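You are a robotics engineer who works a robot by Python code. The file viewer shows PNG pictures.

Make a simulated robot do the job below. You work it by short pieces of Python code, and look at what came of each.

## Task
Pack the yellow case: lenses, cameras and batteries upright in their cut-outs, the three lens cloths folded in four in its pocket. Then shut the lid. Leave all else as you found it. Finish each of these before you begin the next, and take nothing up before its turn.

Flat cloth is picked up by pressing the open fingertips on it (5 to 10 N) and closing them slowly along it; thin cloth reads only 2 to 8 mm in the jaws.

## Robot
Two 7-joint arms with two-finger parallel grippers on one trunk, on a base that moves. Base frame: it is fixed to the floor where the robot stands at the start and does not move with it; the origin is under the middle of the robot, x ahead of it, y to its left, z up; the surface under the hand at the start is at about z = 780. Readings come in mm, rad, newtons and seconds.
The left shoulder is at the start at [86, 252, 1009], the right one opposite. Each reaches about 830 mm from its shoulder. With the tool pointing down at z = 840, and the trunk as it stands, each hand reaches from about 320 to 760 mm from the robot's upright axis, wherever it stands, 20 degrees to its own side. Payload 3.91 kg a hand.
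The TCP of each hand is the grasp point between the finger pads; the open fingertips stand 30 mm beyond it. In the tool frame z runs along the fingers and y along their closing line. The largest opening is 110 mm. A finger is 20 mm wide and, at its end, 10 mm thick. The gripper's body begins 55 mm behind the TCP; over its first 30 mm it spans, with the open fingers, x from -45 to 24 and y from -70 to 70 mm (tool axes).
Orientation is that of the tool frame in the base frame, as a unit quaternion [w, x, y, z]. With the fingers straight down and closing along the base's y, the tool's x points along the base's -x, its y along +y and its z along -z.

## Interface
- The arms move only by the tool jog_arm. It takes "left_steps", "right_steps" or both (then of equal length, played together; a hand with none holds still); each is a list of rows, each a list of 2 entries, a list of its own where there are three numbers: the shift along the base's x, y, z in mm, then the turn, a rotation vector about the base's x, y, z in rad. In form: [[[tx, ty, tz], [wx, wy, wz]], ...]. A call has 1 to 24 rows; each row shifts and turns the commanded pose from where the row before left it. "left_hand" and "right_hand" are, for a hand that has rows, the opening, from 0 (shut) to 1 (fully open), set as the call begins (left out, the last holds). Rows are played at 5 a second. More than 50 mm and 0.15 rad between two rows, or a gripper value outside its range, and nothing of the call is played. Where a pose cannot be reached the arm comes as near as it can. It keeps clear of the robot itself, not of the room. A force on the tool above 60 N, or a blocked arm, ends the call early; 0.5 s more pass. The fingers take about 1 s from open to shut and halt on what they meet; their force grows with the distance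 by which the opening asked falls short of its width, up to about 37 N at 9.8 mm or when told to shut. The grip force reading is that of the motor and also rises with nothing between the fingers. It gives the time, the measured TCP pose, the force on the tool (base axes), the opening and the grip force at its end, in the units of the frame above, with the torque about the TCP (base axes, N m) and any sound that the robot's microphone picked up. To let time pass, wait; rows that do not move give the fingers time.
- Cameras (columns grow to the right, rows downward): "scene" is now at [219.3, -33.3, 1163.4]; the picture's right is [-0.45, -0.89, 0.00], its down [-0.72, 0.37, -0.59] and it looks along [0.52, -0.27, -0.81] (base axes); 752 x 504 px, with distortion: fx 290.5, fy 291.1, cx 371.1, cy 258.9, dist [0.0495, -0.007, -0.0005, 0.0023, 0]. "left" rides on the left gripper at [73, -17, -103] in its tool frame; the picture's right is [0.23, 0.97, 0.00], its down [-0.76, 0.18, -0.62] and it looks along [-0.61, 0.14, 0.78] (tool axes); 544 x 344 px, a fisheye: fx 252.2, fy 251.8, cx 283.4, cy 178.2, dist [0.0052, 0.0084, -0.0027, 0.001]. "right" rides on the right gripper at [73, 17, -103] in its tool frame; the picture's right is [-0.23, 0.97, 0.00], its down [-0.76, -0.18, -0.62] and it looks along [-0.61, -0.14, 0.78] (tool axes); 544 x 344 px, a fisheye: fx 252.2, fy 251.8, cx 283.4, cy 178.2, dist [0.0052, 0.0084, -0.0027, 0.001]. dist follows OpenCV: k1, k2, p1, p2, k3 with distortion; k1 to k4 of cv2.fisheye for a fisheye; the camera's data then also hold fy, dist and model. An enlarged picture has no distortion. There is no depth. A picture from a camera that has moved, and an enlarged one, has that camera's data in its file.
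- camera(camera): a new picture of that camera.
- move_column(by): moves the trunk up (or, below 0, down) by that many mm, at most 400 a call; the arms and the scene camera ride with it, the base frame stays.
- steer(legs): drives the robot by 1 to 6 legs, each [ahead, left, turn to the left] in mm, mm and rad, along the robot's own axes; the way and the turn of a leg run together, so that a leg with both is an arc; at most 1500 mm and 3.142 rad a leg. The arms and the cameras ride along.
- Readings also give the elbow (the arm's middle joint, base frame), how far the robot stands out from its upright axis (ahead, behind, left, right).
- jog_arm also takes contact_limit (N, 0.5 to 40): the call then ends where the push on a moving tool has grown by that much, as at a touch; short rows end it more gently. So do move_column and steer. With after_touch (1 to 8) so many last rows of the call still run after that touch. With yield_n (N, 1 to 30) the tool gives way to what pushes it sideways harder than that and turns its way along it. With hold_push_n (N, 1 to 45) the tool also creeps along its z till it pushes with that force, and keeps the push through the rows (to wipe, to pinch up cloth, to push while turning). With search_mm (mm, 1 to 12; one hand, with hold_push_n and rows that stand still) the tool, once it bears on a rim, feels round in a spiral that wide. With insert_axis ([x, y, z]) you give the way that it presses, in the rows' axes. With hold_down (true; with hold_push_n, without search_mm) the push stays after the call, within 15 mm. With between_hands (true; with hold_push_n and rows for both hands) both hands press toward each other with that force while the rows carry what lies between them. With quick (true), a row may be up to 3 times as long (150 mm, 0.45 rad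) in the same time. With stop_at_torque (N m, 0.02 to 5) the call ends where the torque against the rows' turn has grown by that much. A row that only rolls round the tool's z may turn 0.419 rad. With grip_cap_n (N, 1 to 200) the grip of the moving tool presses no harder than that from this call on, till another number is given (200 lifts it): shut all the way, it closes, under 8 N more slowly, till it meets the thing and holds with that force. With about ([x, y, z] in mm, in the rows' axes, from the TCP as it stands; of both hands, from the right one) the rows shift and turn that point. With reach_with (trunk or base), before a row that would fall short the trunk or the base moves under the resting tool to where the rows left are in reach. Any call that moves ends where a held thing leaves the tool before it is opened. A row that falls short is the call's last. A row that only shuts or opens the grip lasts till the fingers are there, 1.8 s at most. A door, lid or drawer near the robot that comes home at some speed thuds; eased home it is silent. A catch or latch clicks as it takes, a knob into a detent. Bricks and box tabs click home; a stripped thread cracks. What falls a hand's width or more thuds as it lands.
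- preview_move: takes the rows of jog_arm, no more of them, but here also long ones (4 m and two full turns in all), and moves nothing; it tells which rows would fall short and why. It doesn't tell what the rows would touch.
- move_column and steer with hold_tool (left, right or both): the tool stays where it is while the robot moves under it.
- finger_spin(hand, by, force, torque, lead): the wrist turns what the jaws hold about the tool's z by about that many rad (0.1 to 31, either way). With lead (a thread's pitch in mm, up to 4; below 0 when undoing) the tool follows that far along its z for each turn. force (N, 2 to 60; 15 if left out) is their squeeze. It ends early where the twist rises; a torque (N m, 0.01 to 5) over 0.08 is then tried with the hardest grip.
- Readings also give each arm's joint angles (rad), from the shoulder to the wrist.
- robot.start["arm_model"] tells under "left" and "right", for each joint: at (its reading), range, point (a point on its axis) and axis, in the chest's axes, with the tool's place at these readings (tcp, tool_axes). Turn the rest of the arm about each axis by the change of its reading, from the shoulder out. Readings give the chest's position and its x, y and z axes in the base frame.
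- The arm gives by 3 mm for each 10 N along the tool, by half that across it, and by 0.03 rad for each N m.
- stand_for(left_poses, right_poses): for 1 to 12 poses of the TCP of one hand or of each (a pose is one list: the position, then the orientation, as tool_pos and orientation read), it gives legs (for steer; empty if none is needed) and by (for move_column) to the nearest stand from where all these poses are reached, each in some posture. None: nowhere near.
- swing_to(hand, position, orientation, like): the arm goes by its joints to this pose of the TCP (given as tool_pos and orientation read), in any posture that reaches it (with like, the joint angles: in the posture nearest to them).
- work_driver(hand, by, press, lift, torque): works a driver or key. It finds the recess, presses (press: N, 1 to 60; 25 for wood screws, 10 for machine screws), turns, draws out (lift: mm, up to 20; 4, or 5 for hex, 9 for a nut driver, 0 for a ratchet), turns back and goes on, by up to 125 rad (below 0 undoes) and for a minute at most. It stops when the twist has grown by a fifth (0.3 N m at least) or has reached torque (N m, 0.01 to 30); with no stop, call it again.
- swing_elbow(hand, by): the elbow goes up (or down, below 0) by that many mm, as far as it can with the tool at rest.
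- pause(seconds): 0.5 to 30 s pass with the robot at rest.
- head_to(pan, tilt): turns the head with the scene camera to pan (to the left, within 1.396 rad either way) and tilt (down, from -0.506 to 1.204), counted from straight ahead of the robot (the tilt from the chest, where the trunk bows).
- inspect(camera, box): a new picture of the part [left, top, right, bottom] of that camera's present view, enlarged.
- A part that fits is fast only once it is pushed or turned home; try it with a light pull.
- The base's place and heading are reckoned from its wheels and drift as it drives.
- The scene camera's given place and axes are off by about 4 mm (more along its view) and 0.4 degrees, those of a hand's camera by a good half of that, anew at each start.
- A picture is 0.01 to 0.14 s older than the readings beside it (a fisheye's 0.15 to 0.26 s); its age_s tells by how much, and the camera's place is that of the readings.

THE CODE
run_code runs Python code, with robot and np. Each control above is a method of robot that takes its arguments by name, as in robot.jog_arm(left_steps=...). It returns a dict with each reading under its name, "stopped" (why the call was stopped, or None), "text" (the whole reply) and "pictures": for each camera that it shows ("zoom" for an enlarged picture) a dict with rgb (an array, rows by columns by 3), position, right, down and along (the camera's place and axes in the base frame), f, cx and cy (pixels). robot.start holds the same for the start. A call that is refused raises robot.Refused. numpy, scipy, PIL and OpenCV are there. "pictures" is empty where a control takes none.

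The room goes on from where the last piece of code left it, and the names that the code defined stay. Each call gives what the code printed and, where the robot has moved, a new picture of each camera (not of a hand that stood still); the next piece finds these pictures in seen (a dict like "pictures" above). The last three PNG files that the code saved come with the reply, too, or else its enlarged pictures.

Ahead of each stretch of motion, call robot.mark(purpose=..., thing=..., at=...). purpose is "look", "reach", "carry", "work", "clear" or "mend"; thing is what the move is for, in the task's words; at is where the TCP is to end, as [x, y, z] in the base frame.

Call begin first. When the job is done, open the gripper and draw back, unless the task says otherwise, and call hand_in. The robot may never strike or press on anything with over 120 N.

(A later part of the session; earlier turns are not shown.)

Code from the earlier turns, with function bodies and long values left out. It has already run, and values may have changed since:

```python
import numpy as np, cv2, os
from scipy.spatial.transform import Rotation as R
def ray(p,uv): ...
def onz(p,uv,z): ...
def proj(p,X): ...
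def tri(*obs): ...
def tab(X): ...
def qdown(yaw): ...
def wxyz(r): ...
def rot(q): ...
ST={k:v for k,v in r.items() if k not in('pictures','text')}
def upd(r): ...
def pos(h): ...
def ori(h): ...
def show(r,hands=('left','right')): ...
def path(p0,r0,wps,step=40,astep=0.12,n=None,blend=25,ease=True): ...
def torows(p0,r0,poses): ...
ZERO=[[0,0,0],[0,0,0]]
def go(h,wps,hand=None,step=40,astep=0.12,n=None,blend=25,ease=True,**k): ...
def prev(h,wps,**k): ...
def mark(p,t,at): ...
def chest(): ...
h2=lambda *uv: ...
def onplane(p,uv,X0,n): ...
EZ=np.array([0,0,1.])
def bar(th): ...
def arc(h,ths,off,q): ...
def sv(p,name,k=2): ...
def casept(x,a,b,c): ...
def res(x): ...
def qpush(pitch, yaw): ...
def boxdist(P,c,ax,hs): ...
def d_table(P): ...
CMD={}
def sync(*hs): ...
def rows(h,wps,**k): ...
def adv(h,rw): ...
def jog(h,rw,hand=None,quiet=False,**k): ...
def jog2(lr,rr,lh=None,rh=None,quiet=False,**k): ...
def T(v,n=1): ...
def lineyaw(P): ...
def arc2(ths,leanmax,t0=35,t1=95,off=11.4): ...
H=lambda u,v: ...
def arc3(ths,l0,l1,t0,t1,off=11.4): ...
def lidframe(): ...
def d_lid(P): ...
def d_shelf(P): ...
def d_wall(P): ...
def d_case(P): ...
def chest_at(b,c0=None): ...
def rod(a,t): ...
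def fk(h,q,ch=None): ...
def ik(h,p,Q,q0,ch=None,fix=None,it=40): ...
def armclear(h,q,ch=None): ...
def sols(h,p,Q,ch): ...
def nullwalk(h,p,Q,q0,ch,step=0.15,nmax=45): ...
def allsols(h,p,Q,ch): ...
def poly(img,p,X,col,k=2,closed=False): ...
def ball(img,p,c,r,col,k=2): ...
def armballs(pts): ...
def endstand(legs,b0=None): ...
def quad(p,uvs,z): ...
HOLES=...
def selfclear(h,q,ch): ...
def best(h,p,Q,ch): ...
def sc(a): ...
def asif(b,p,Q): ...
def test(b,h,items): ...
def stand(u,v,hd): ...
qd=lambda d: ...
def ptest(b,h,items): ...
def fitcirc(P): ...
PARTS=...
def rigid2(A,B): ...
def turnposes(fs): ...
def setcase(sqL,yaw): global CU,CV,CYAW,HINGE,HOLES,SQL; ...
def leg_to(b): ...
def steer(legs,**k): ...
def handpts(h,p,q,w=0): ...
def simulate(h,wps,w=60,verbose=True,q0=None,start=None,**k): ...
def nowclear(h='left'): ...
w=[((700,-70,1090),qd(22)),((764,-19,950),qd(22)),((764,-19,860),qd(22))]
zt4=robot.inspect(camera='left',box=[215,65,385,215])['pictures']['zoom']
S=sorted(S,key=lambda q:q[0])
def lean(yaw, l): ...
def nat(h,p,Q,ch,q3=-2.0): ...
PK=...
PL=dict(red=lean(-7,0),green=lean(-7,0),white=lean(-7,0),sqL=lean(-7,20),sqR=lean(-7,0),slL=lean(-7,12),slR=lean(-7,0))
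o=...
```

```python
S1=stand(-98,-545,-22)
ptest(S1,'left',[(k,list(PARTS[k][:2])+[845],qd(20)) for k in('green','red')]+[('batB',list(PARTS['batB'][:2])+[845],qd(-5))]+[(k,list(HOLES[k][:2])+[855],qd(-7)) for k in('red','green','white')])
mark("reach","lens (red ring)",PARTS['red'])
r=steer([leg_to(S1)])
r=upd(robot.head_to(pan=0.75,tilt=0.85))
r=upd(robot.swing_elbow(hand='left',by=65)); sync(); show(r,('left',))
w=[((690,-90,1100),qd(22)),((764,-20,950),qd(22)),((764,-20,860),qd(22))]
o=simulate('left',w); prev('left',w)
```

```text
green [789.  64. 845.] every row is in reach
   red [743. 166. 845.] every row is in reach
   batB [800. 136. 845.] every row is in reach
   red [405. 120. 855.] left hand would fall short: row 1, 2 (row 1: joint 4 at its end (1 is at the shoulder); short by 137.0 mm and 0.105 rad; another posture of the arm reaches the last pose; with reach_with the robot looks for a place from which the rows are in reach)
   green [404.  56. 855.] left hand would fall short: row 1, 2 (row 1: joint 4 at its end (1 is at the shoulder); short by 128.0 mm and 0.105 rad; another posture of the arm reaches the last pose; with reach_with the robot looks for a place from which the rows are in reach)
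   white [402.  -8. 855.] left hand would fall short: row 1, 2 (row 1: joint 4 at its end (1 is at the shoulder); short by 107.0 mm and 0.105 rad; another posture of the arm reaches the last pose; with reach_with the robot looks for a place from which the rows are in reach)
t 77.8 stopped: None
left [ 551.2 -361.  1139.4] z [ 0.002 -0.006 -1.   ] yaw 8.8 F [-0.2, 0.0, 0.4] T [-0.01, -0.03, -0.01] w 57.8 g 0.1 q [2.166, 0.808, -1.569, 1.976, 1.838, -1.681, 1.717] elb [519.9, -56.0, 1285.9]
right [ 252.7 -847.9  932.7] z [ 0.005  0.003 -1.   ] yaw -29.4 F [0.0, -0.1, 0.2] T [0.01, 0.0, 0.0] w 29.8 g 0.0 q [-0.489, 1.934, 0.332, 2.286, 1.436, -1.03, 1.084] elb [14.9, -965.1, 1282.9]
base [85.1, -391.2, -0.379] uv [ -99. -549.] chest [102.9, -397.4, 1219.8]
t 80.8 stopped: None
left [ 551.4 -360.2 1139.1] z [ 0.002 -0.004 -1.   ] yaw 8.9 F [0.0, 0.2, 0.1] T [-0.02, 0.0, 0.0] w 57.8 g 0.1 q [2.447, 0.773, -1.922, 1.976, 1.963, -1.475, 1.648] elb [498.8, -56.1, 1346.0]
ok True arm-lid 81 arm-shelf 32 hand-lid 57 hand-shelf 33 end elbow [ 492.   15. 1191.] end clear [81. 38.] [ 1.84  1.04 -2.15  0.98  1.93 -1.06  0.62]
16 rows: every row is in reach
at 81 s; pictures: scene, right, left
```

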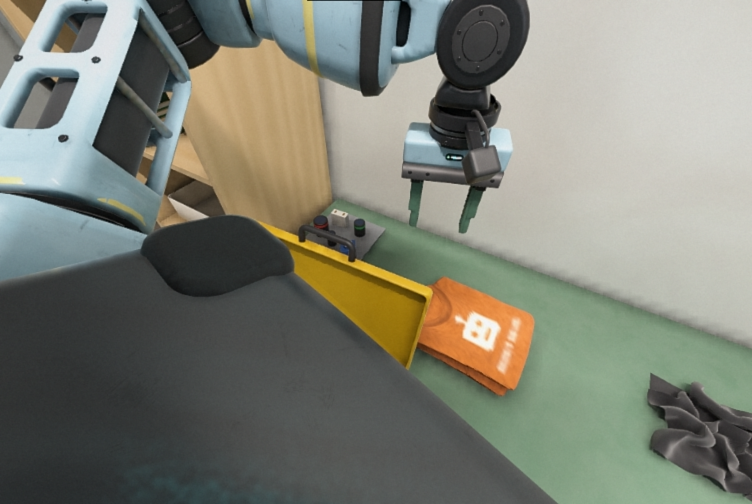

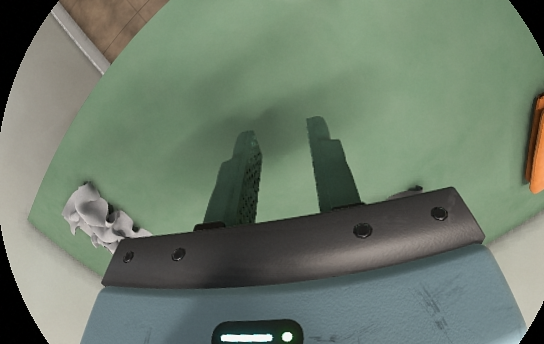

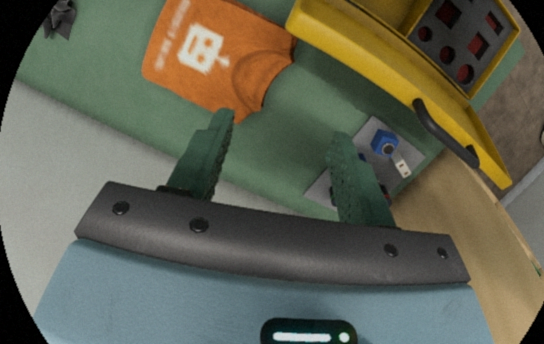

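```python
w=[((690,-110,1110),qd(20)),((755,-35,1000),qd(22)),((764,-20,925),qd(22))]
r=go('left',w[:1]+[((745,-50,1030),qd(22))],hand=58/110,step=45); nowclear()
o=simulate('left',[((764,-20,925),qd(22)),((764,-20,857),qd(22))])
if min(x[3] for x in o)>15:
    r=go('left',[((764,-20,960),qd(22)),((764,-20,915),qd(22))],step=40); nowclear()
    zz=robot.inspect(camera='left',box=[180,20,400,200])['pictures']['zoom']; sv(zz,'a.png')
```

```text
t 83.2 stopped: None
left [ 745.   -50.2 1029.9] z [ 0.002  0.002 -1.   ] yaw 21.8 F [0.0, 0.0, 0.5] T [-0.01, 0.0, 0.0] w 57.8 g 0.0 q [2.258, 1.194, -2.107, 1.312, 1.749, -1.438, 0.831] elb [457.2, 56.1, 1255.0]
  > left joints allow a turn about the tool's z of: [3.84, -2.094]
arm clear lid/shelf [167.  44.]
ok True arm-lid 78 arm-shelf 34 hand-lid 128 hand-shelf 33 end elbow [ 492.   15. 1188.] end clear [78. 38.] [ 1.82  1.04 -2.13  0.97  1.92 -1.06  0.61]
t 84.6 stopped: None
left [763.8 -20.8 915.3] z [ 0.002  0.002 -1.   ] yaw 21.8 F [0.3, -0.1, 0.7] T [0.0, 0.05, 0.0] w 57.8 g 0.1 q [1.988, 1.107, -2.159, 1.084, 1.859, -1.169, 0.665] elb [481.1, 32.1, 1217.1]
  > left joints allow a turn about the tool's z of: [3.665, -2.269]
arm clear lid/shelf [108.  34.]
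at 85 s; pictures: scene, left, a.png
```

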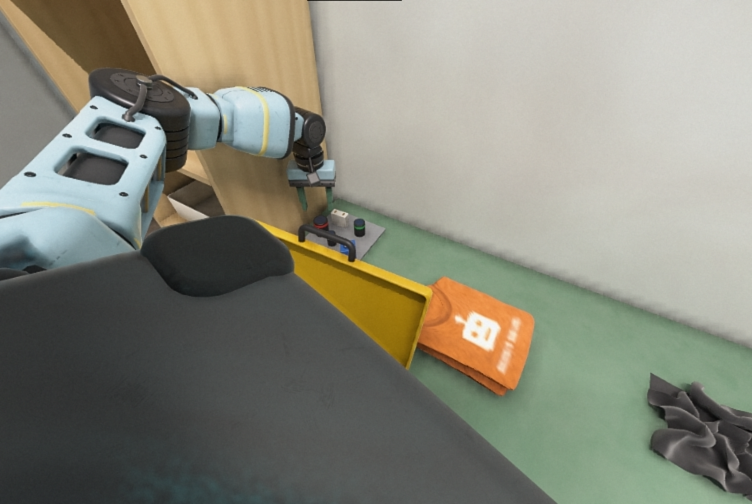

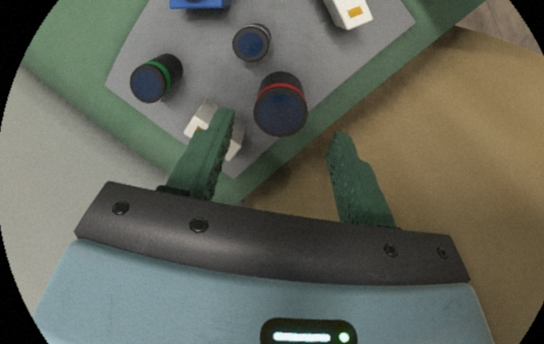

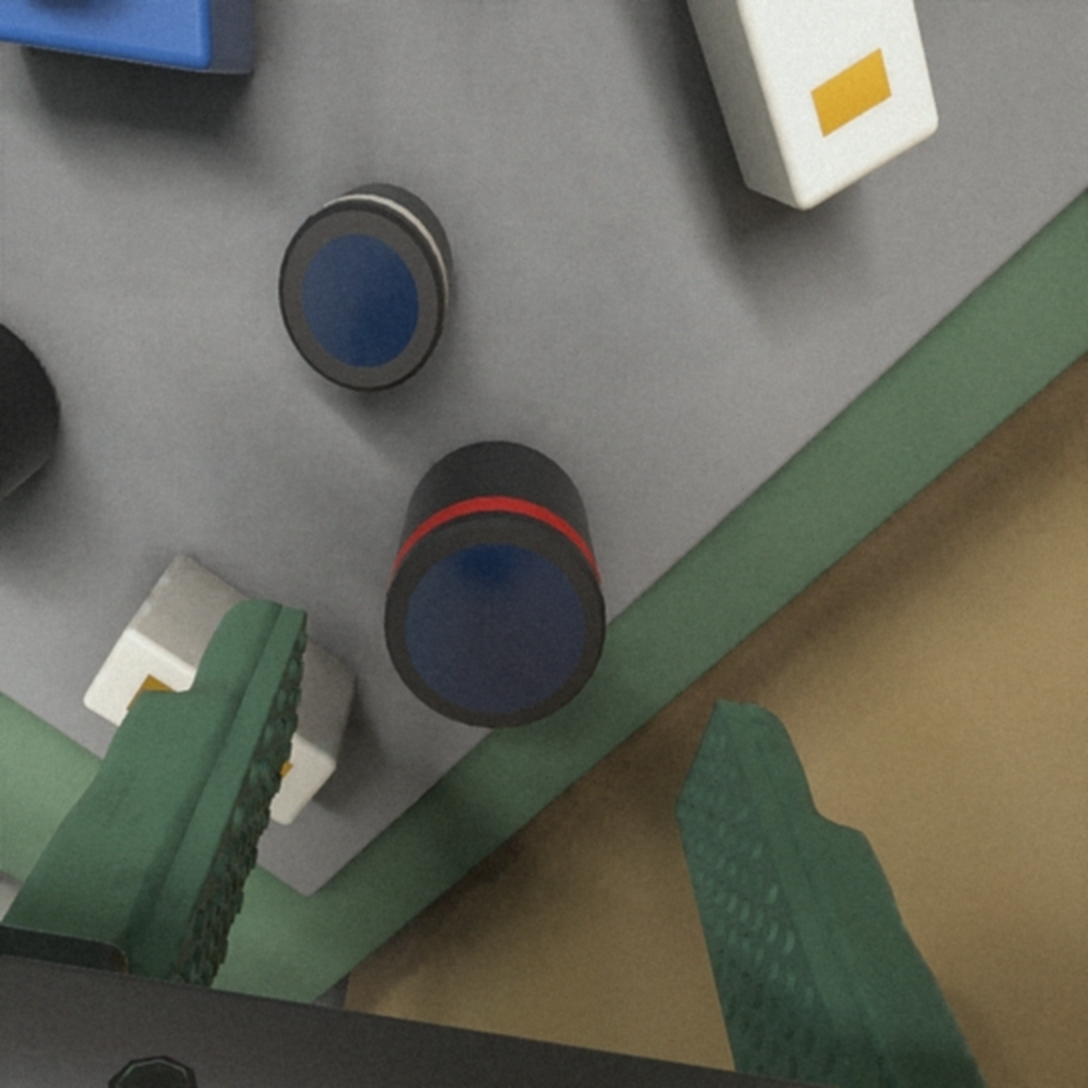

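```python
def totool(h,X): return ori(h).inv().apply(np.array(X)-pos(h))
Tm=ori('left').as_matrix()
for uv,(x,y) in(((305,612),(10,-28.9)),((717,700),(10,28.9)),((678,812),(-10,28.9))):
    print(uv,(proj(zz,pos('left')+Tm@[x,y,30])[0]*2).round(0),totool('left',onplane(zz,H(*uv),pos('left')+Tm@[0,0,30],Tm[:,2]))[0].round(1))
def blob(p,seed,mask,z):
    m=mask.astype(np.uint8); m=cv2.morphologyEx(m,cv2.MORPH_OPEN,np.ones((3,3),np.uint8)); m=cv2.morphologyEx(m,cv2.MORPH_CLOSE,np.ones((5,5),np.uint8))
    n,lab=cv2.connectedComponents(m); s=np.round(seed).astype(int); l=lab[s[1],s[0]]
    if l==0: return None
    c=max(cv2.findContours((lab==l).astype(np.uint8),cv2.RETR_EXTERNAL,cv2.CHAIN_APPROX_NONE)[0],key=len)[:,0].astype(float)
    return c
def glass(p,X):
    im=cv2.GaussianBlur(p['rgb'].astype(np.float32),(0,0),1.2); d=im[...,2]-(im[...,0]+im[...,1])/2
    s=proj(p,X)[0]; v=d[int(s[1])-4:int(s[1])+5,int(s[0])-4:int(s[0])+5].mean()
    return blob(p,s,d>max(7,min(v*0.4,14)),X[2])
for k,z in(('red',840),('white',830)):
    c=glass(zz,np.r_[PARTS[k][:2],z]); print(k,[ (zq,fitcirc(onz(zz,c,zq))) for zq in(z-5,z,z+5)])
for z in(835,840,845): print(z,fitcirc(onz(zz,h2((385,620),(497,727),(606,622),(420,698),(578,695)),z-2)), fitcirc(onz(zz,h2((415,495),(450,452),(497,440),(545,454),(578,495)),z-50)))
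zred=zz
```

```text
(305, 612) [320. 633.] [ 12.7 -31.3  30. ]
(717, 700) [710. 717.] [12.8 29.  30. ]
(678, 812) [666. 825.] [-7.2 29.9 30. ]
red [(835, (array([769.8, -19.4]), 34.0, 0.4)), (840, (array([767.9, -20.6]), 33.1, 0.4)), (845, (array([766. , -21.8]), 32.2, 0.4))]
white [(825, (array([738.3, -68.1]), 19.1, 0.2)), (830, (array([737.3, -68. ]), 18.6, 0.2)), (835, (array([736.4, -67.9]), 18.1, 0.2))]
835 (array([770.1, -18.5]), 43.1, 0.2) (array([768.2, -20.1]), 40.6, 0.1)
840 (array([768.3, -19.7]), 41.9, 0.2) (array([766.8, -21. ]), 39.7, 0.1)
845 (array([766.4, -21. ]), 40.8, 0.2) (array([765.4, -22. ]), 38.8, 0.1)
at 85 s; pictures: none, as the robot has not moved
```

```python
CAMFIX={'left':np.array([-2.8,0.9,0]),'right':np.zeros(3)}
def cam(h,box=None):
    p=dict((robot.inspect(camera=h,box=box)['pictures']['zoom']) if box else robot.camera(camera=h)['pictures'][h])
    if h!='scene': p['position']=p['position']+ori(h).apply(CAMFIX[h]); p['tool']=(pos(h),ori(h))
    return p
zred=dict(zred); zred['position']=zred['position']+ori('left').apply(CAMFIX['left'])
r=go('left',[((769.7,-19.1,895),qd(22)),((769.7,-19.1,859),qd(22))],step=25)
z2=cam('left',[180,20,400,200]); sv(z2,'a.png')
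for k,z in(('red',842),('white',831)):
    X=np.r_[PARTS[k][:2],z]+[5,0,0]; c1=glass(zred,X); c2=glass(z2,X)
    for zq in(z-4,z,z+4): print(k,zq,fitcirc(onz(zred,c1,zq)),fitcirc(onz(z2,c2,zq)))
```

```text
t 85.8 stopped: None
left [769.8 -20.6 859.2] z [ 0.002  0.    -1.   ] yaw 21.8 F [0.3, 0.4, 0.2] T [-0.06, 0.05, 0.0] w 57.8 g 0.0 q [1.808, 1.026, -2.112, 0.937, 1.923, -1.075, 0.593] elb [494.1, 9.9, 1186.0]
  > left joints allow a turn about the tool's z of: [3.491, -2.443]
Traceback (most recent call last):
  File "code68", line 12, in <module>
    for zq in(z-4,z,z+4): print(k,zq,fitcirc(onz(zred,c1,zq)),fitcirc(onz(z2,c2,zq)))
                                                                      ~~~^^^^^^^^^^
  File "code2", line 15, in onz
    d=ray(p,uv); t=(z-p['position'][2])/d[:,2]
  File "code2", line 4, in ray
    uv=np.array(uv,float).reshape(-1,1,2)
ValueError: cannot reshape array of size 1 into shape (1,2)
at 86 s; pictures: scene, left, a.png
```

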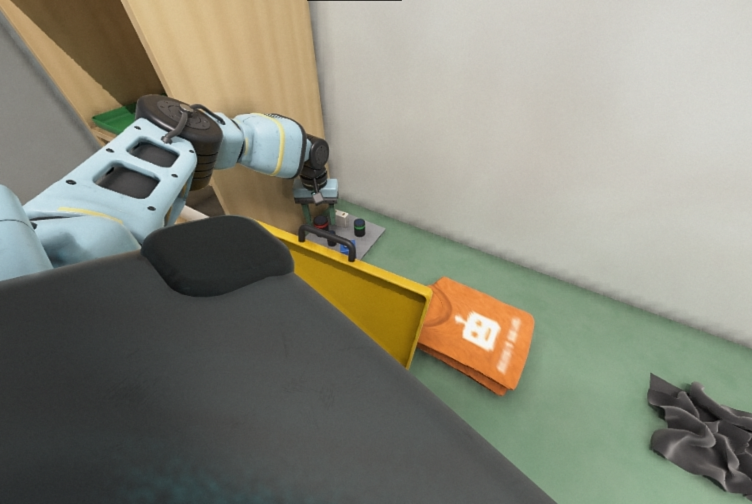

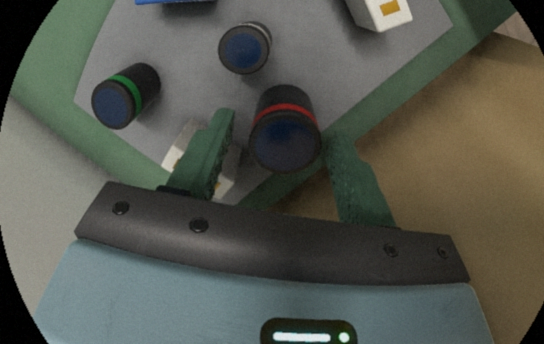

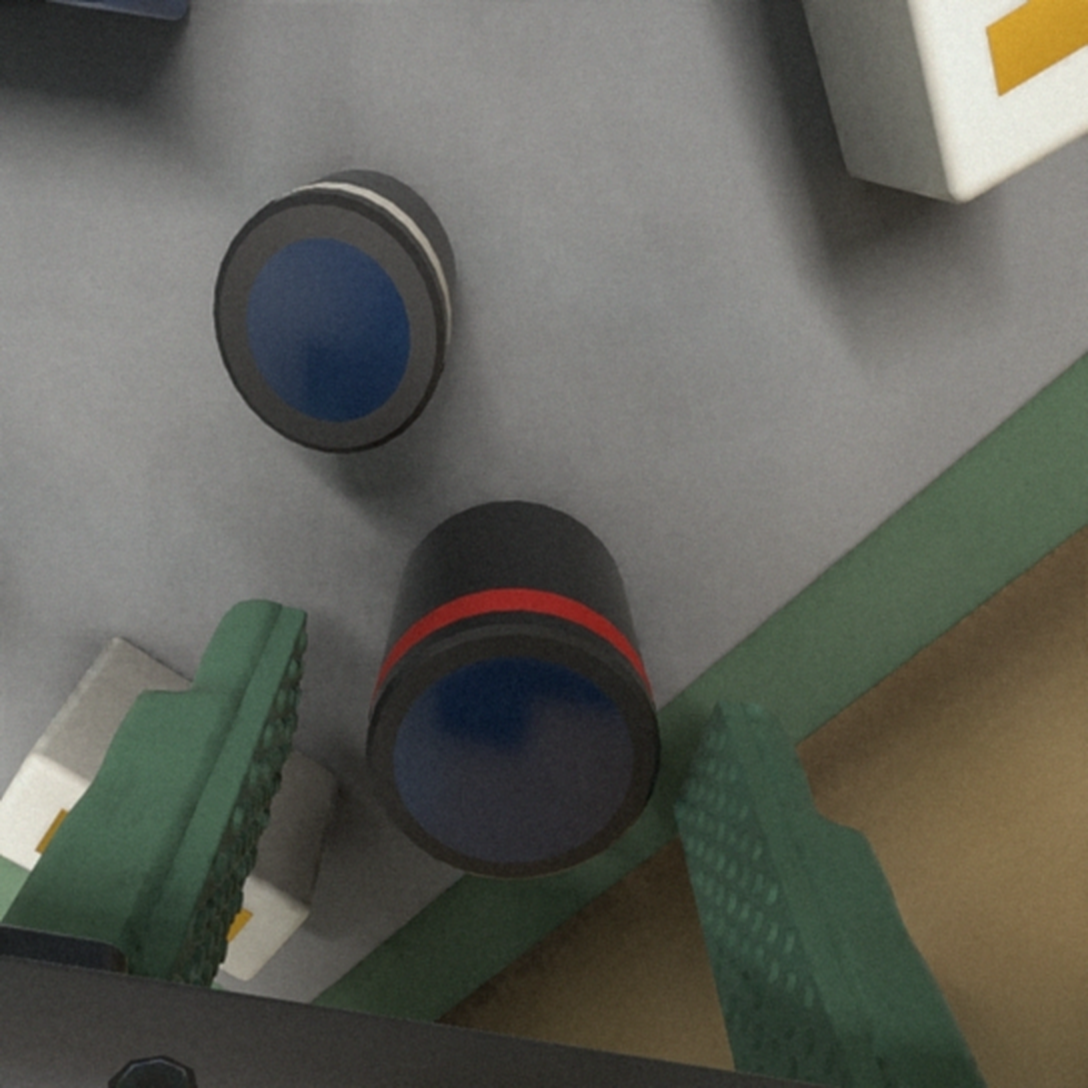

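```python
c1=h2((404,628),(497,543),(589,628),(497,714),(432,568),(563,568),(432,688),(562,688))
c2=h2((393,762),(513,657),(634,762),(513,864),(428,688),(598,687),(428,834),(598,834))
w1=h2((301,296),(356,234),(419,302),(365,367)); w2=h2((246,322),(322,237),(411,332),(337,422))
for zq in(826,831,836,841,846): print(zq,fitcirc(onz(zred,c1,zq)),fitcirc(onz(z2,c2,zq)),'|',fitcirc(onz(zred,w1,zq)),fitcirc(onz(z2,w2,zq)))
print(tri((zred,H(805,210)),(z2,H(960,203))),tri((zred,H(748,187)),(z2,H(849,175))),tri((zred,H(185,555)),(z2,H(120,637))))
```

```text
826 (array([775.4, -14.4]), 37.0, 0.3) (array([777.3, -13. ]), 37.8, 0.0) | (array([740.4, -66.2]), 19.4, 0.1) (array([740.3, -66. ]), 19.6, 0.0)
831 (array([773.6, -15.6]), 36.1, 0.3) (array([774.8, -14.7]), 36.4, 0.0) | (array([739.4, -66.1]), 18.9, 0.1) (array([739.2, -65.8]), 18.9, 0.0)
836 (array([771.7, -16.9]), 35.1, 0.3) (array([772.3, -16.5]), 35.0, 0.0) | (array([738.5, -66. ]), 18.4, 0.1) (array([738.1, -65.6]), 18.2, 0.0)
841 (array([769.8, -18.1]), 34.1, 0.3) (array([769.8, -18.3]), 33.6, 0.0) | (array([737.5, -65.9]), 17.9, 0.1) (array([736.9, -65.5]), 17.5, 0.0)
846 (array([768. , -19.4]), 33.2, 0.3) (array([767.3, -20.1]), 32.2, 0.0) | (array([736.6, -65.7]), 17.4, 0.1) (array([735.8, -65.3]), 16.7, 0.0)
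(array([689.1, -15.6, 829.5]), [0.0, 0.0]) (array([689.5, -16.7, 788.4]), [0.0, 0.0]) (array([816.8, -75.3, 784.4]), [0.1, 0.1])
at 86 s; pictures: none, as the robot has not moved
```

```python
def nudge(h,target,Q=None,n=1,**k):
    d=np.array(target,float)-pos(h); wv=(Q*ori(h).inv()).as_rotvec() if Q is not None else np.zeros(3)
    return jog(h,[[list(map(float,d/n)),list(map(float,wv/n))]]*n,**k)
r=nudge('left',(771,-17.6,854.5),quiet=True)
r=jog('left',[ZERO],hand=0,grip_cap_n=20)
GRIP=dict(top=838.5-pos('left')[2],h=51)
hr=HOLES['red']
w=[((770,-22,960),qd(22)),((720,-60,1090),qd(15)),((560,-10,1130),qd(0)),((440,10,1090),qd(-7)),((420,-5,980),qd(-7)),((hr[0],hr[1],915),qd(-7))]
o=simulate('left',w,step=45); prev('left',w,step=45)
for x in o: print(x[0].round(0),x[1],np.round(x[2:6]),int(d_lid(np.array([x[0]+[dx,dy,-67] for dx in(-21,21) for dy in(-21,21)])).min()),x[6].round(0),x[7].round(2))
```

```text
t 87.5 stopped: None
left [770.6 -17.3 854.7] z [ 0.  0. -1.] yaw 21.8 F [0.1, 0.1, 0.2] T [-0.02, 0.07, 0.0] w 41.0 g 18.5 q [1.791, 1.019, -2.105, 0.913, 1.934, -1.072, 0.576] elb [494.9, 8.3, 1182.1]
  > left joints allow a turn about the tool's z of: [3.491, -2.443]
ok False arm-lid 71 arm-shelf 33 hand-lid 26 hand-shelf 29 end elbow [ 177.  152. 1133.] end clear [ 72. 201.] [ 2.25  2.19 -2.24  2.45  1.16 -1.52  0.61]
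18 rows: every row is in reach
[771. -17. 876.] True [ 90.  35. 138.  30.] 262 [ 492.   16. 1194.] [ 1.85  1.05 -2.11  0.96  1.91 -1.11  0.6 ]
[770. -20. 919.] True [112.  34. 138.  32.] 248 [ 484.   27. 1214.] [ 1.97  1.09 -2.12  1.04  1.86 -1.19  0.65]
[767. -24. 961.] True [134.  33. 137.  37.] 232 [ 476.   38. 1232.] [ 2.08  1.13 -2.12  1.11  1.82 -1.28  0.69]
[ 754.  -34. 1001.] True [152.  36. 138.  48.] 208 [ 463.   51. 1246.] [ 2.19  1.18 -2.12  1.23  1.77 -1.37  0.73]
[ 739.  -45. 1040.] True [172.  40. 142.  62.] 182 [ 451.   62. 1256.] [ 2.29  1.22 -2.11  1.34  1.74 -1.47  0.76]
[ 723.  -55. 1077.] True [187.  46. 149.  74.] 160 [ 441.   70. 1264.] [ 2.38  1.25 -2.09  1.42  1.73 -1.56  0.79]
[ 692.  -51. 1097.] True [192.  42. 136.  75.] 128 [ 419.   90. 1259.] [ 2.47  1.34 -2.07  1.56  1.7  -1.65  0.79]
[ 652.  -39. 1107.] True [186.  45. 106.  70.] 88 [ 389.  114. 1241.] [ 2.54  1.47 -2.05  1.72  1.66 -1.75  0.77]
[ 612.  -26. 1117.] True [183.  54.  84.  65.] 53 [ 361.  130. 1218.] [ 2.61  1.59 -2.01  1.85  1.64 -1.86  0.74]
[ 572.  -14. 1126.] True [185.  74.  74.  63.] 34 [ 335.  141. 1194.] [ 2.66  1.71 -1.95  1.98  1.64 -1.97  0.7 ]
[ 531.   -5. 1120.] False [187. 104.  58.  82.] 22 [ 300.  151. 1180.] [ 2.47  1.82 -1.74  2.1   1.67 -1.99  0.67]
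[ 491.    2. 1107.] True [189. 127.  49. 112.] 10 [ 258.  158. 1169.] [ 2.35  1.94 -1.62  2.23  1.68 -1.99  0.63]
[ 452.    7. 1092.] True [195. 154.  67. 144.] 42 [ 216.  159. 1154.] [ 2.33  2.08 -1.6   2.34  1.68 -1.99  0.56]
[ 434.    6. 1059.] True [186. 171.  73. 161.] 48 [ 186.  155. 1143.] [ 2.3   2.17 -1.67  2.42  1.6  -1.92  0.52]
[ 427.   -0. 1017.] True [151. 180.  63. 170.] 42 [ 167.  152. 1137.] [ 2.27  2.23 -1.81  2.46  1.48 -1.81  0.51]
[421.  -8. 975.] True [119. 189.  50. 178.] 33 [ 158.  150. 1134.] [ 2.25  2.25 -1.97  2.48  1.35 -1.69  0.51]
[422. -24. 935.] True [ 87. 197.  35. 182.] 18 [ 168.  151. 1134.] [ 2.24  2.22 -2.14  2.47  1.22 -1.58  0.57]
[423. -32. 915.] True [ 72. 201.  27. 184.] 10 [ 177.  152. 1133.] [ 2.25  2.19 -2.24  2.45  1.16 -1.52  0.61]
at 88 s; pictures: scene, left
```

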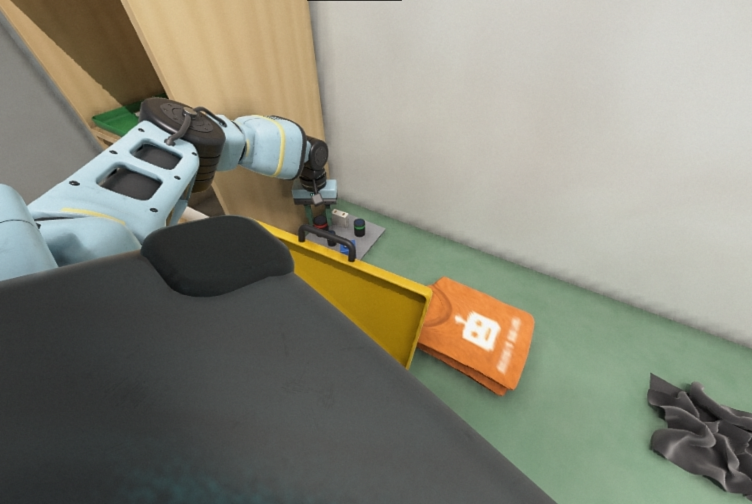

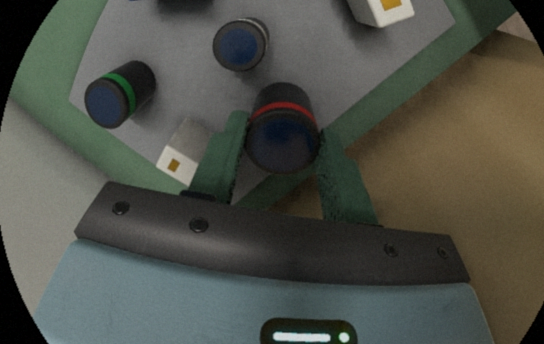

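```python
w=[((770,-22,960),qd(22)),((715,-60,1095),qd(15)),((590,-28,1130),qd(3)),((485,18,1128),qd(-5)),((428,12,1060),qd(-7)),((420,-8,975),qd(-7)),((hr[0]-2,hr[1],920),qd(-7))]
o=simulate('left',w,step=45); prev('left',w,step=45)
print([int(d_lid(np.array([x[0]+[dx,dy,-67] for dx in(-21,21) for dy in(-21,21)])).min()) for x in o])
t=robot.preview_move(left_steps=rows('left',w,step=45))['text']
if 'every row' in t:
    mark("carry","lens (red ring)",[hr[0],hr[1],871])
    r=go('left',w,step=45); nowclear()
    zz=cam('left',[150,0,400,200]); sv(zz,'a.png')
```

```text
ok False arm-lid 76 arm-shelf 33 hand-lid 30 hand-shelf 29 end elbow [ 182.  158. 1156.] end clear [ 77. 202.] [ 2.13  2.15 -2.16  2.47  1.19 -1.46  0.64]
18 rows: every row is in reach
[262, 248, 231, 206, 179, 157, 126, 87, 54, 37, 31, 26, 38, 51, 46, 35, 21, 13]
t 91.7 stopped: None
left [421.3 -32.4 920.4] z [-0.    -0.004 -1.   ] yaw -6.9 F [0.1, 0.4, -1.3] T [-0.05, 0.02, 0.01] w 41.0 g 18.3 q [1.862, 2.075, -1.995, 2.468, 1.227, -1.295, 0.7] elb [200.9, 162.9, 1202.9]
  > left joints allow a turn about the tool's z of: [3.84, -2.618]
arm clear lid/shelf [ 77. 202.]
at 92 s; pictures: scene, left, a.png
```

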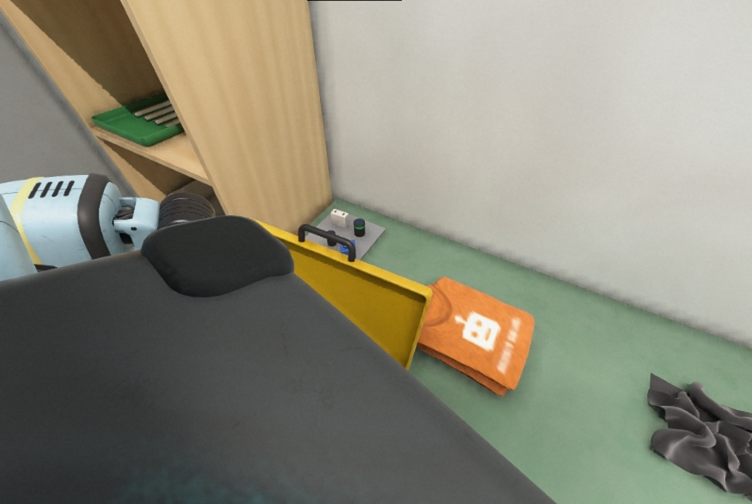

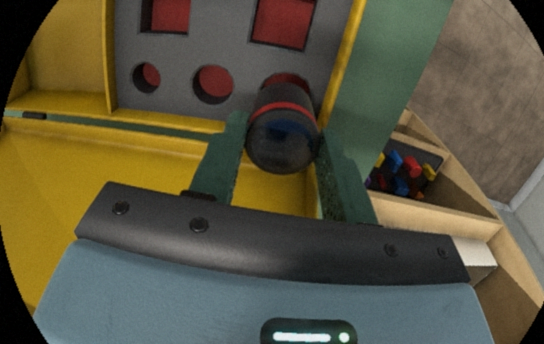

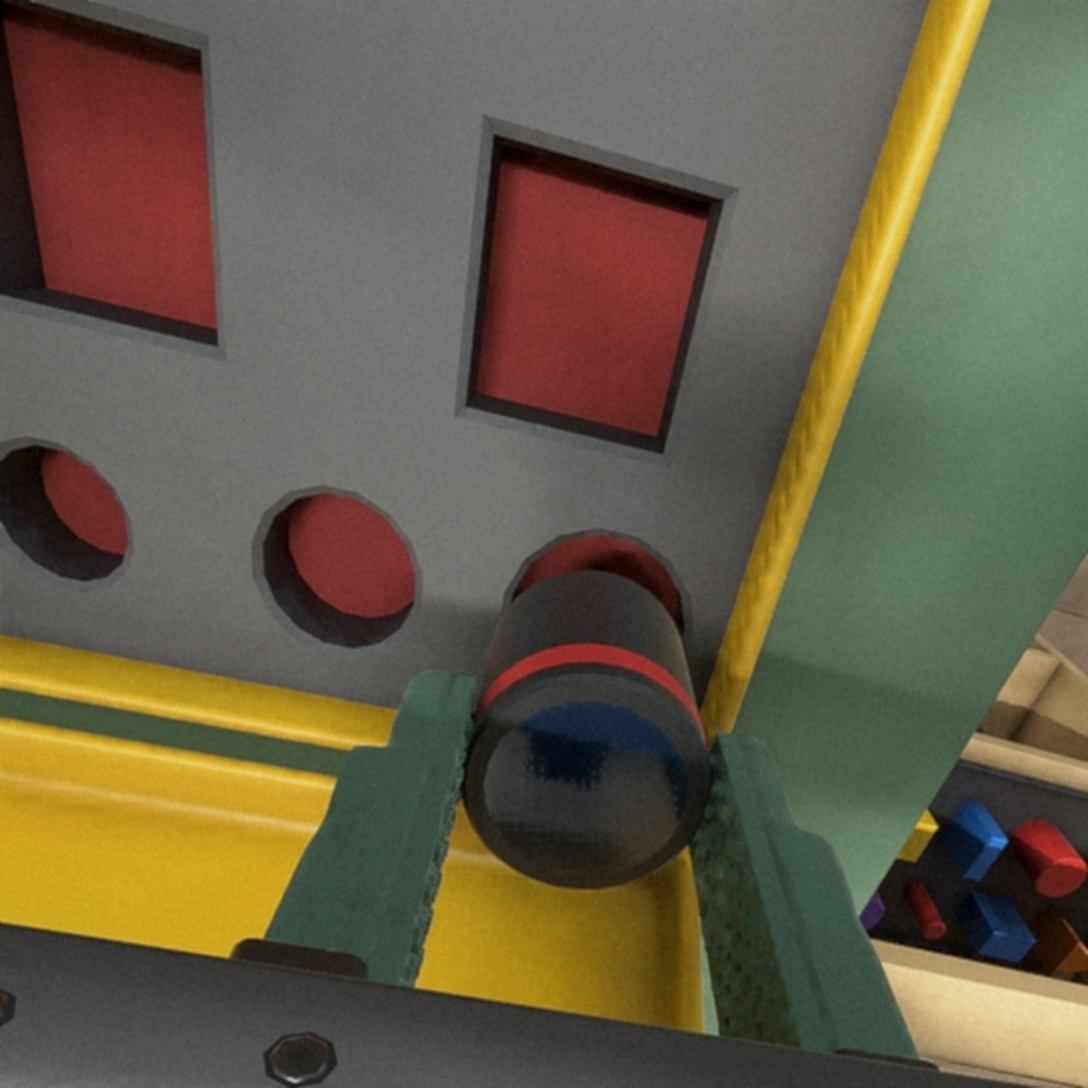

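```python
sq=((485,114),(740,187),(670,463),(453,416))
for z in(816,820,824): print(z,quad(zz,sq,z),'green',fitcirc(onz(zz,h2((250,550),(326,485),(423,578),(350,648)),z)),'red',fitcirc(onz(zz,h2((504,598),(530,555),(598,528),(665,557),(692,610)),z)))
zb_=pos('left')[2]-16.2
print('lens top',fitcirc(onz(zz,h2((465,782),(587,889),(711,786),(498,857),(676,857)),zb_-2)),'glass',fitcirc(onz(zz,h2((486,788),(588,702),(690,790),(586,874)),zb_)))
print('lens foot',fitcirc(onz(zz,h2((515,600),(545,580),(590,570),(635,581),(668,610)),zb_-50)), pos('left'))
```

```text
816 (array([359. , -39.8, 816. ]), array([48.9, 48.4, 49.2, 49.4]), array([-5.7, -6.2, -4.6, -6.5])) green (array([417.7, -95. ]), 40.2, 0.8) red (array([425.4, -30.2]), 49.2, 0.1)
820 (array([358.9, -39.8, 820. ]), array([48. , 47.5, 48.2, 48.4]), array([-5.7, -6.2, -4.6, -6.5])) green (array([416.4, -93.9]), 39.4, 0.8) red (array([423.9, -30.4]), 48.2, 0.1)
824 (array([358.7, -39.8, 824. ]), array([47. , 46.6, 47.3, 47.5]), array([-5.7, -6.2, -4.6, -6.5])) green (array([415.1, -92.9]), 38.7, 0.8) red (array([422.5, -30.6]), 47.3, 0.1)
lens top (array([421.7, -32.5]), 41.9, 0.2) glass (array([420.8, -32.4]), 33.8, 0.2)
lens foot (array([420.5, -32.8]), 42.5, 0.1) [421.3 -32.4 920.4]
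at 92 s; pictures: none, as the robot has not moved
```

```python
setcase((358.9,-39.8),-5.8)
def lower(h,xy,z0,z1,lim=5,step=5):
    p=pos(h); rw=[[[float(xy[0]-p[0]),float(xy[1]-p[1]),float(z0-p[2])],[0,0,0]]]
    r=jog(h,rw+[ZERO],quiet=True); p=pos(h); print('at',p)
    n=int(np.ceil((p[2]-z1)/step)); rw=T([0,0,z1-p[2]],n); rw[0]=[[float(xy[0]-p[0]),float(xy[1]-p[1]),rw[0][0][2]],[0,0,0]]
    return jog(h,rw,contact_limit=lim)
r=lower('left',(424.3,-30.2),896,871)
zz=cam('left',[150,0,400,200]); sv(zz,'a.png')
```

```text
at [423.5 -29.8 896.4]
t 94.0 stopped: None
left [425.2 -30.5 870.5] z [-0.    -0.004 -1.   ] yaw -6.9 F [0.0, 0.6, -1.3] T [-0.08, 0.0, 0.0] w 41.0 g 17.7 q [1.841, 1.983, -2.162, 2.377, 1.105, -1.141, 0.752] elb [229.0, 163.1, 1199.9]
  > left joints allow a turn about the tool's z of: [3.84, -2.618]
at 94 s; pictures: scene, left, a.png
```

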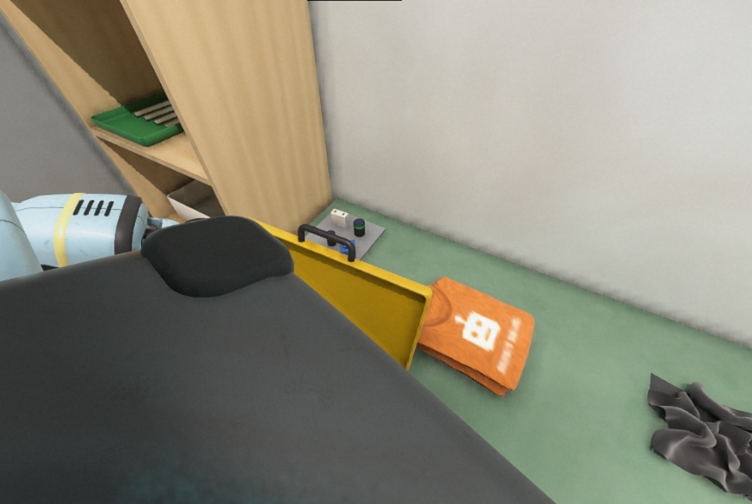

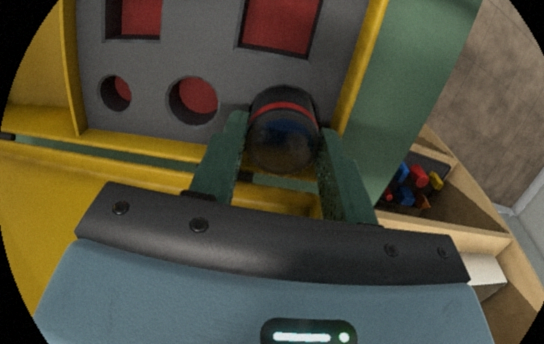

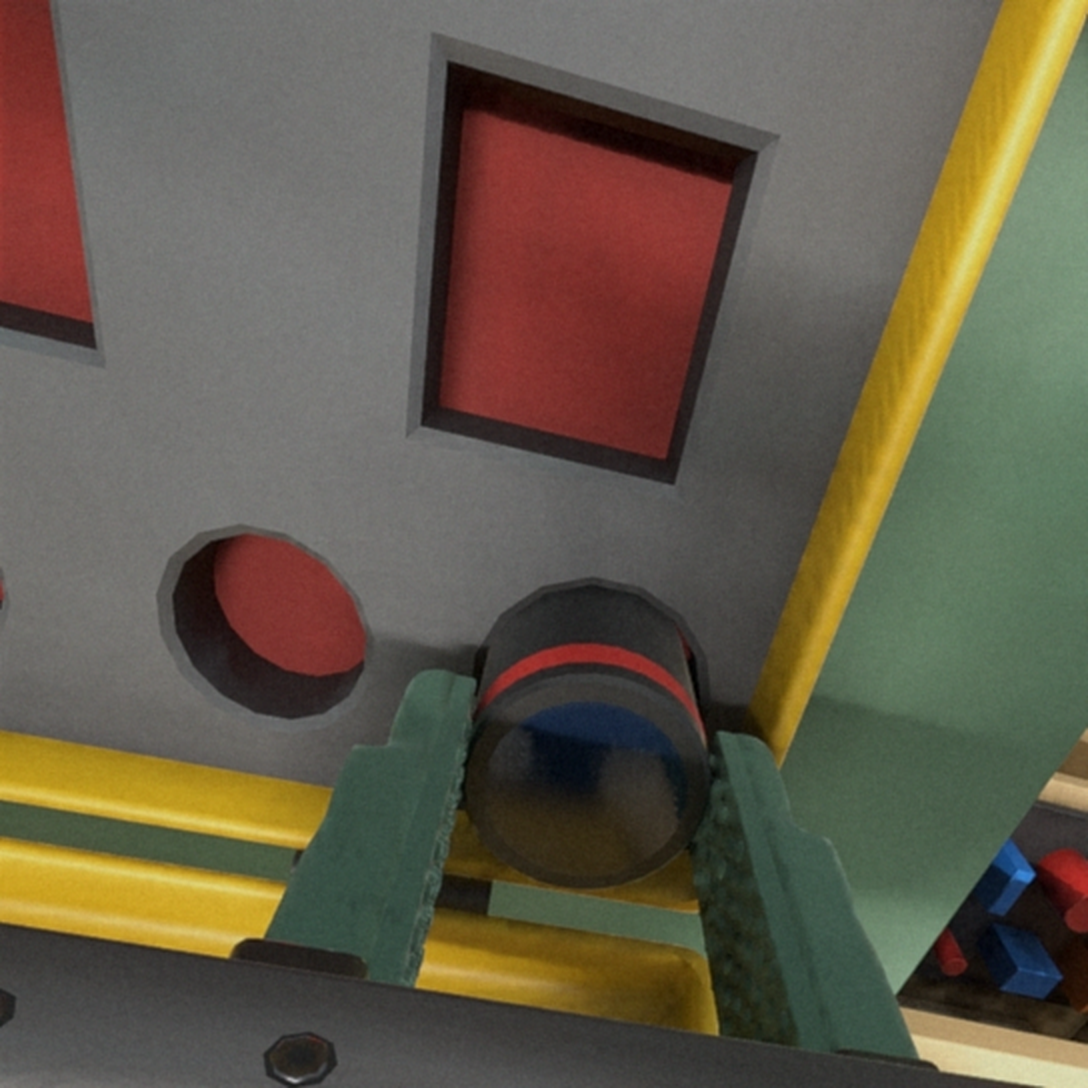

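```python
mark("clear","lens (red ring)",[421,-25,925])
r=jog('left',[ZERO],hand=47/110)
if ST['left_gripper_width']>44:
    r=go('left',[(CMD['left'][0]+EZ*25,None),((421,-22,930),None)],step=30,blend=8)
zz=cam('left',[150,0,400,200]); sv(zz,'a.png')
```

```text
t 94.6 stopped: None
left [425.3 -30.5 870.6] z [-0.    -0.004 -1.   ] yaw -6.9 F [0.0, 0.7, 0.0] T [-0.1, 0.01, 0.0] w 47.0 g 0.1 q [1.841, 1.983, -2.161, 2.377, 1.105, -1.141, 0.752] elb [229.0, 163.1, 1199.9]
  > left joints allow a turn about the tool's z of: [3.84, -2.618]
t 95.9 stopped: None
left [420.8 -22.8 930.5] z [-0.    -0.004 -1.   ] yaw -6.9 F [-0.1, 0.5, 0.0] T [-0.06, 0.0, 0.0] w 47.0 g 0.1 q [1.857, 2.112, -1.951, 2.463, 1.265, -1.318, 0.648] elb [189.0, 163.1, 1204.9]
  > left joints allow a turn about the tool's z of: [3.665, -2.443]
at 96 s; pictures: scene, left, a.png
```

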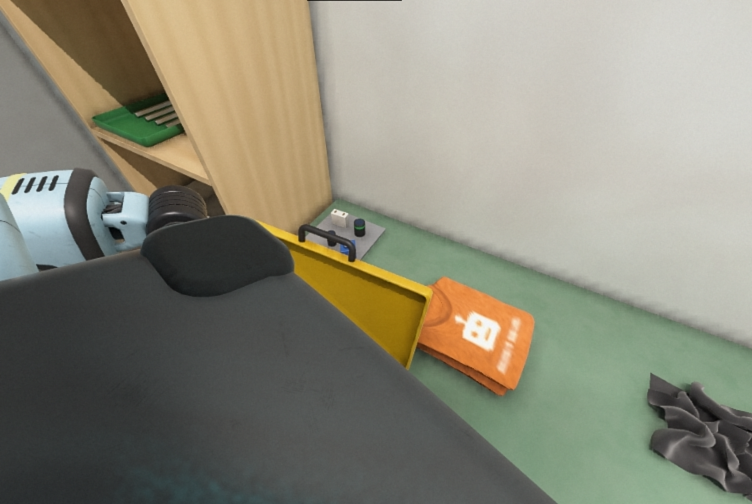

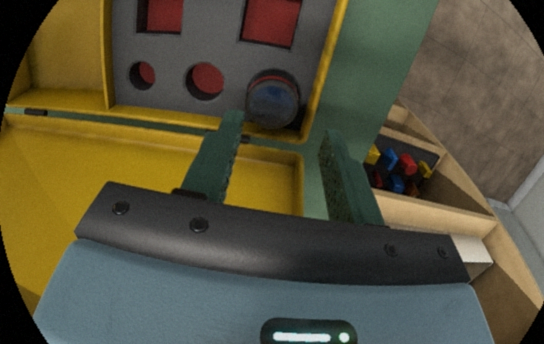

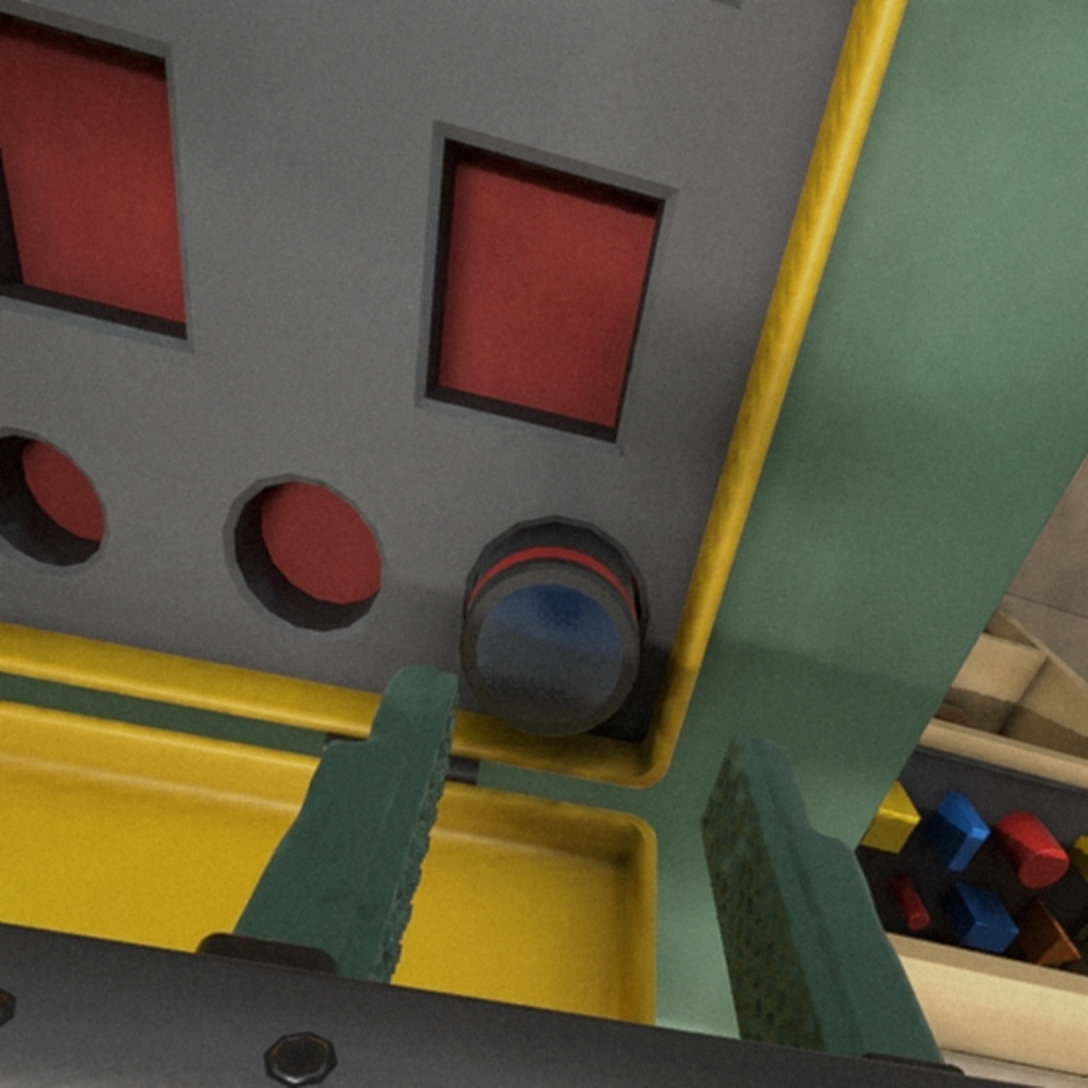

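```python
g=np.array([807,-123,832.])
w=[((425,8,1040),qd(-7)),((480,15,1100),qd(-5)),((590,-40,1115),qd(5)),((750,-110,1040),qd(18)),((g[0],g[1],950),qd(20)),((g[0],g[1],905),qd(20))]
o=simulate('left',w+[((g[0],g[1],845),qd(20))],step=45); t=robot.preview_move(left_steps=rows('left',w+[((g[0],g[1],845),qd(20))],step=45))['text']; print(t)
if 'every row' in t and min(min(x[2:6]) for x in o)>18:
    mark("reach","lens (green ring)",g+[0,0,14])
    r=go('left',w,hand=52/110,step=45); nowclear()
    z1=cam('left',[180,0,400,180]); sv(z1,'a.png')
```

```text
ok True arm-lid 22 arm-shelf 58 hand-lid 40 hand-shelf 69 end elbow [ 518.  -63. 1125.] end clear [ 23. 124.] [ 1.51  0.78 -1.46  0.71  1.51 -1.28  0.66]
every row is in reach
t 99.6 stopped: None
left [ 807.1 -124.6  905.7] z [-0.002 -0.    -1.   ] yaw 19.7 F [0.1, 0.3, 0.1] T [-0.04, 0.01, 0.01] w 52.0 g 0.1 q [1.574, 0.857, -1.389, 0.862, 1.454, -1.41, 0.721] elb [515.1, -40.0, 1149.1]
  > left joints allow a turn about the tool's z of: [3.665, -2.269]
arm clear lid/shelf [ 46. 116.]
at 100 s; pictures: scene, left, a.png
```

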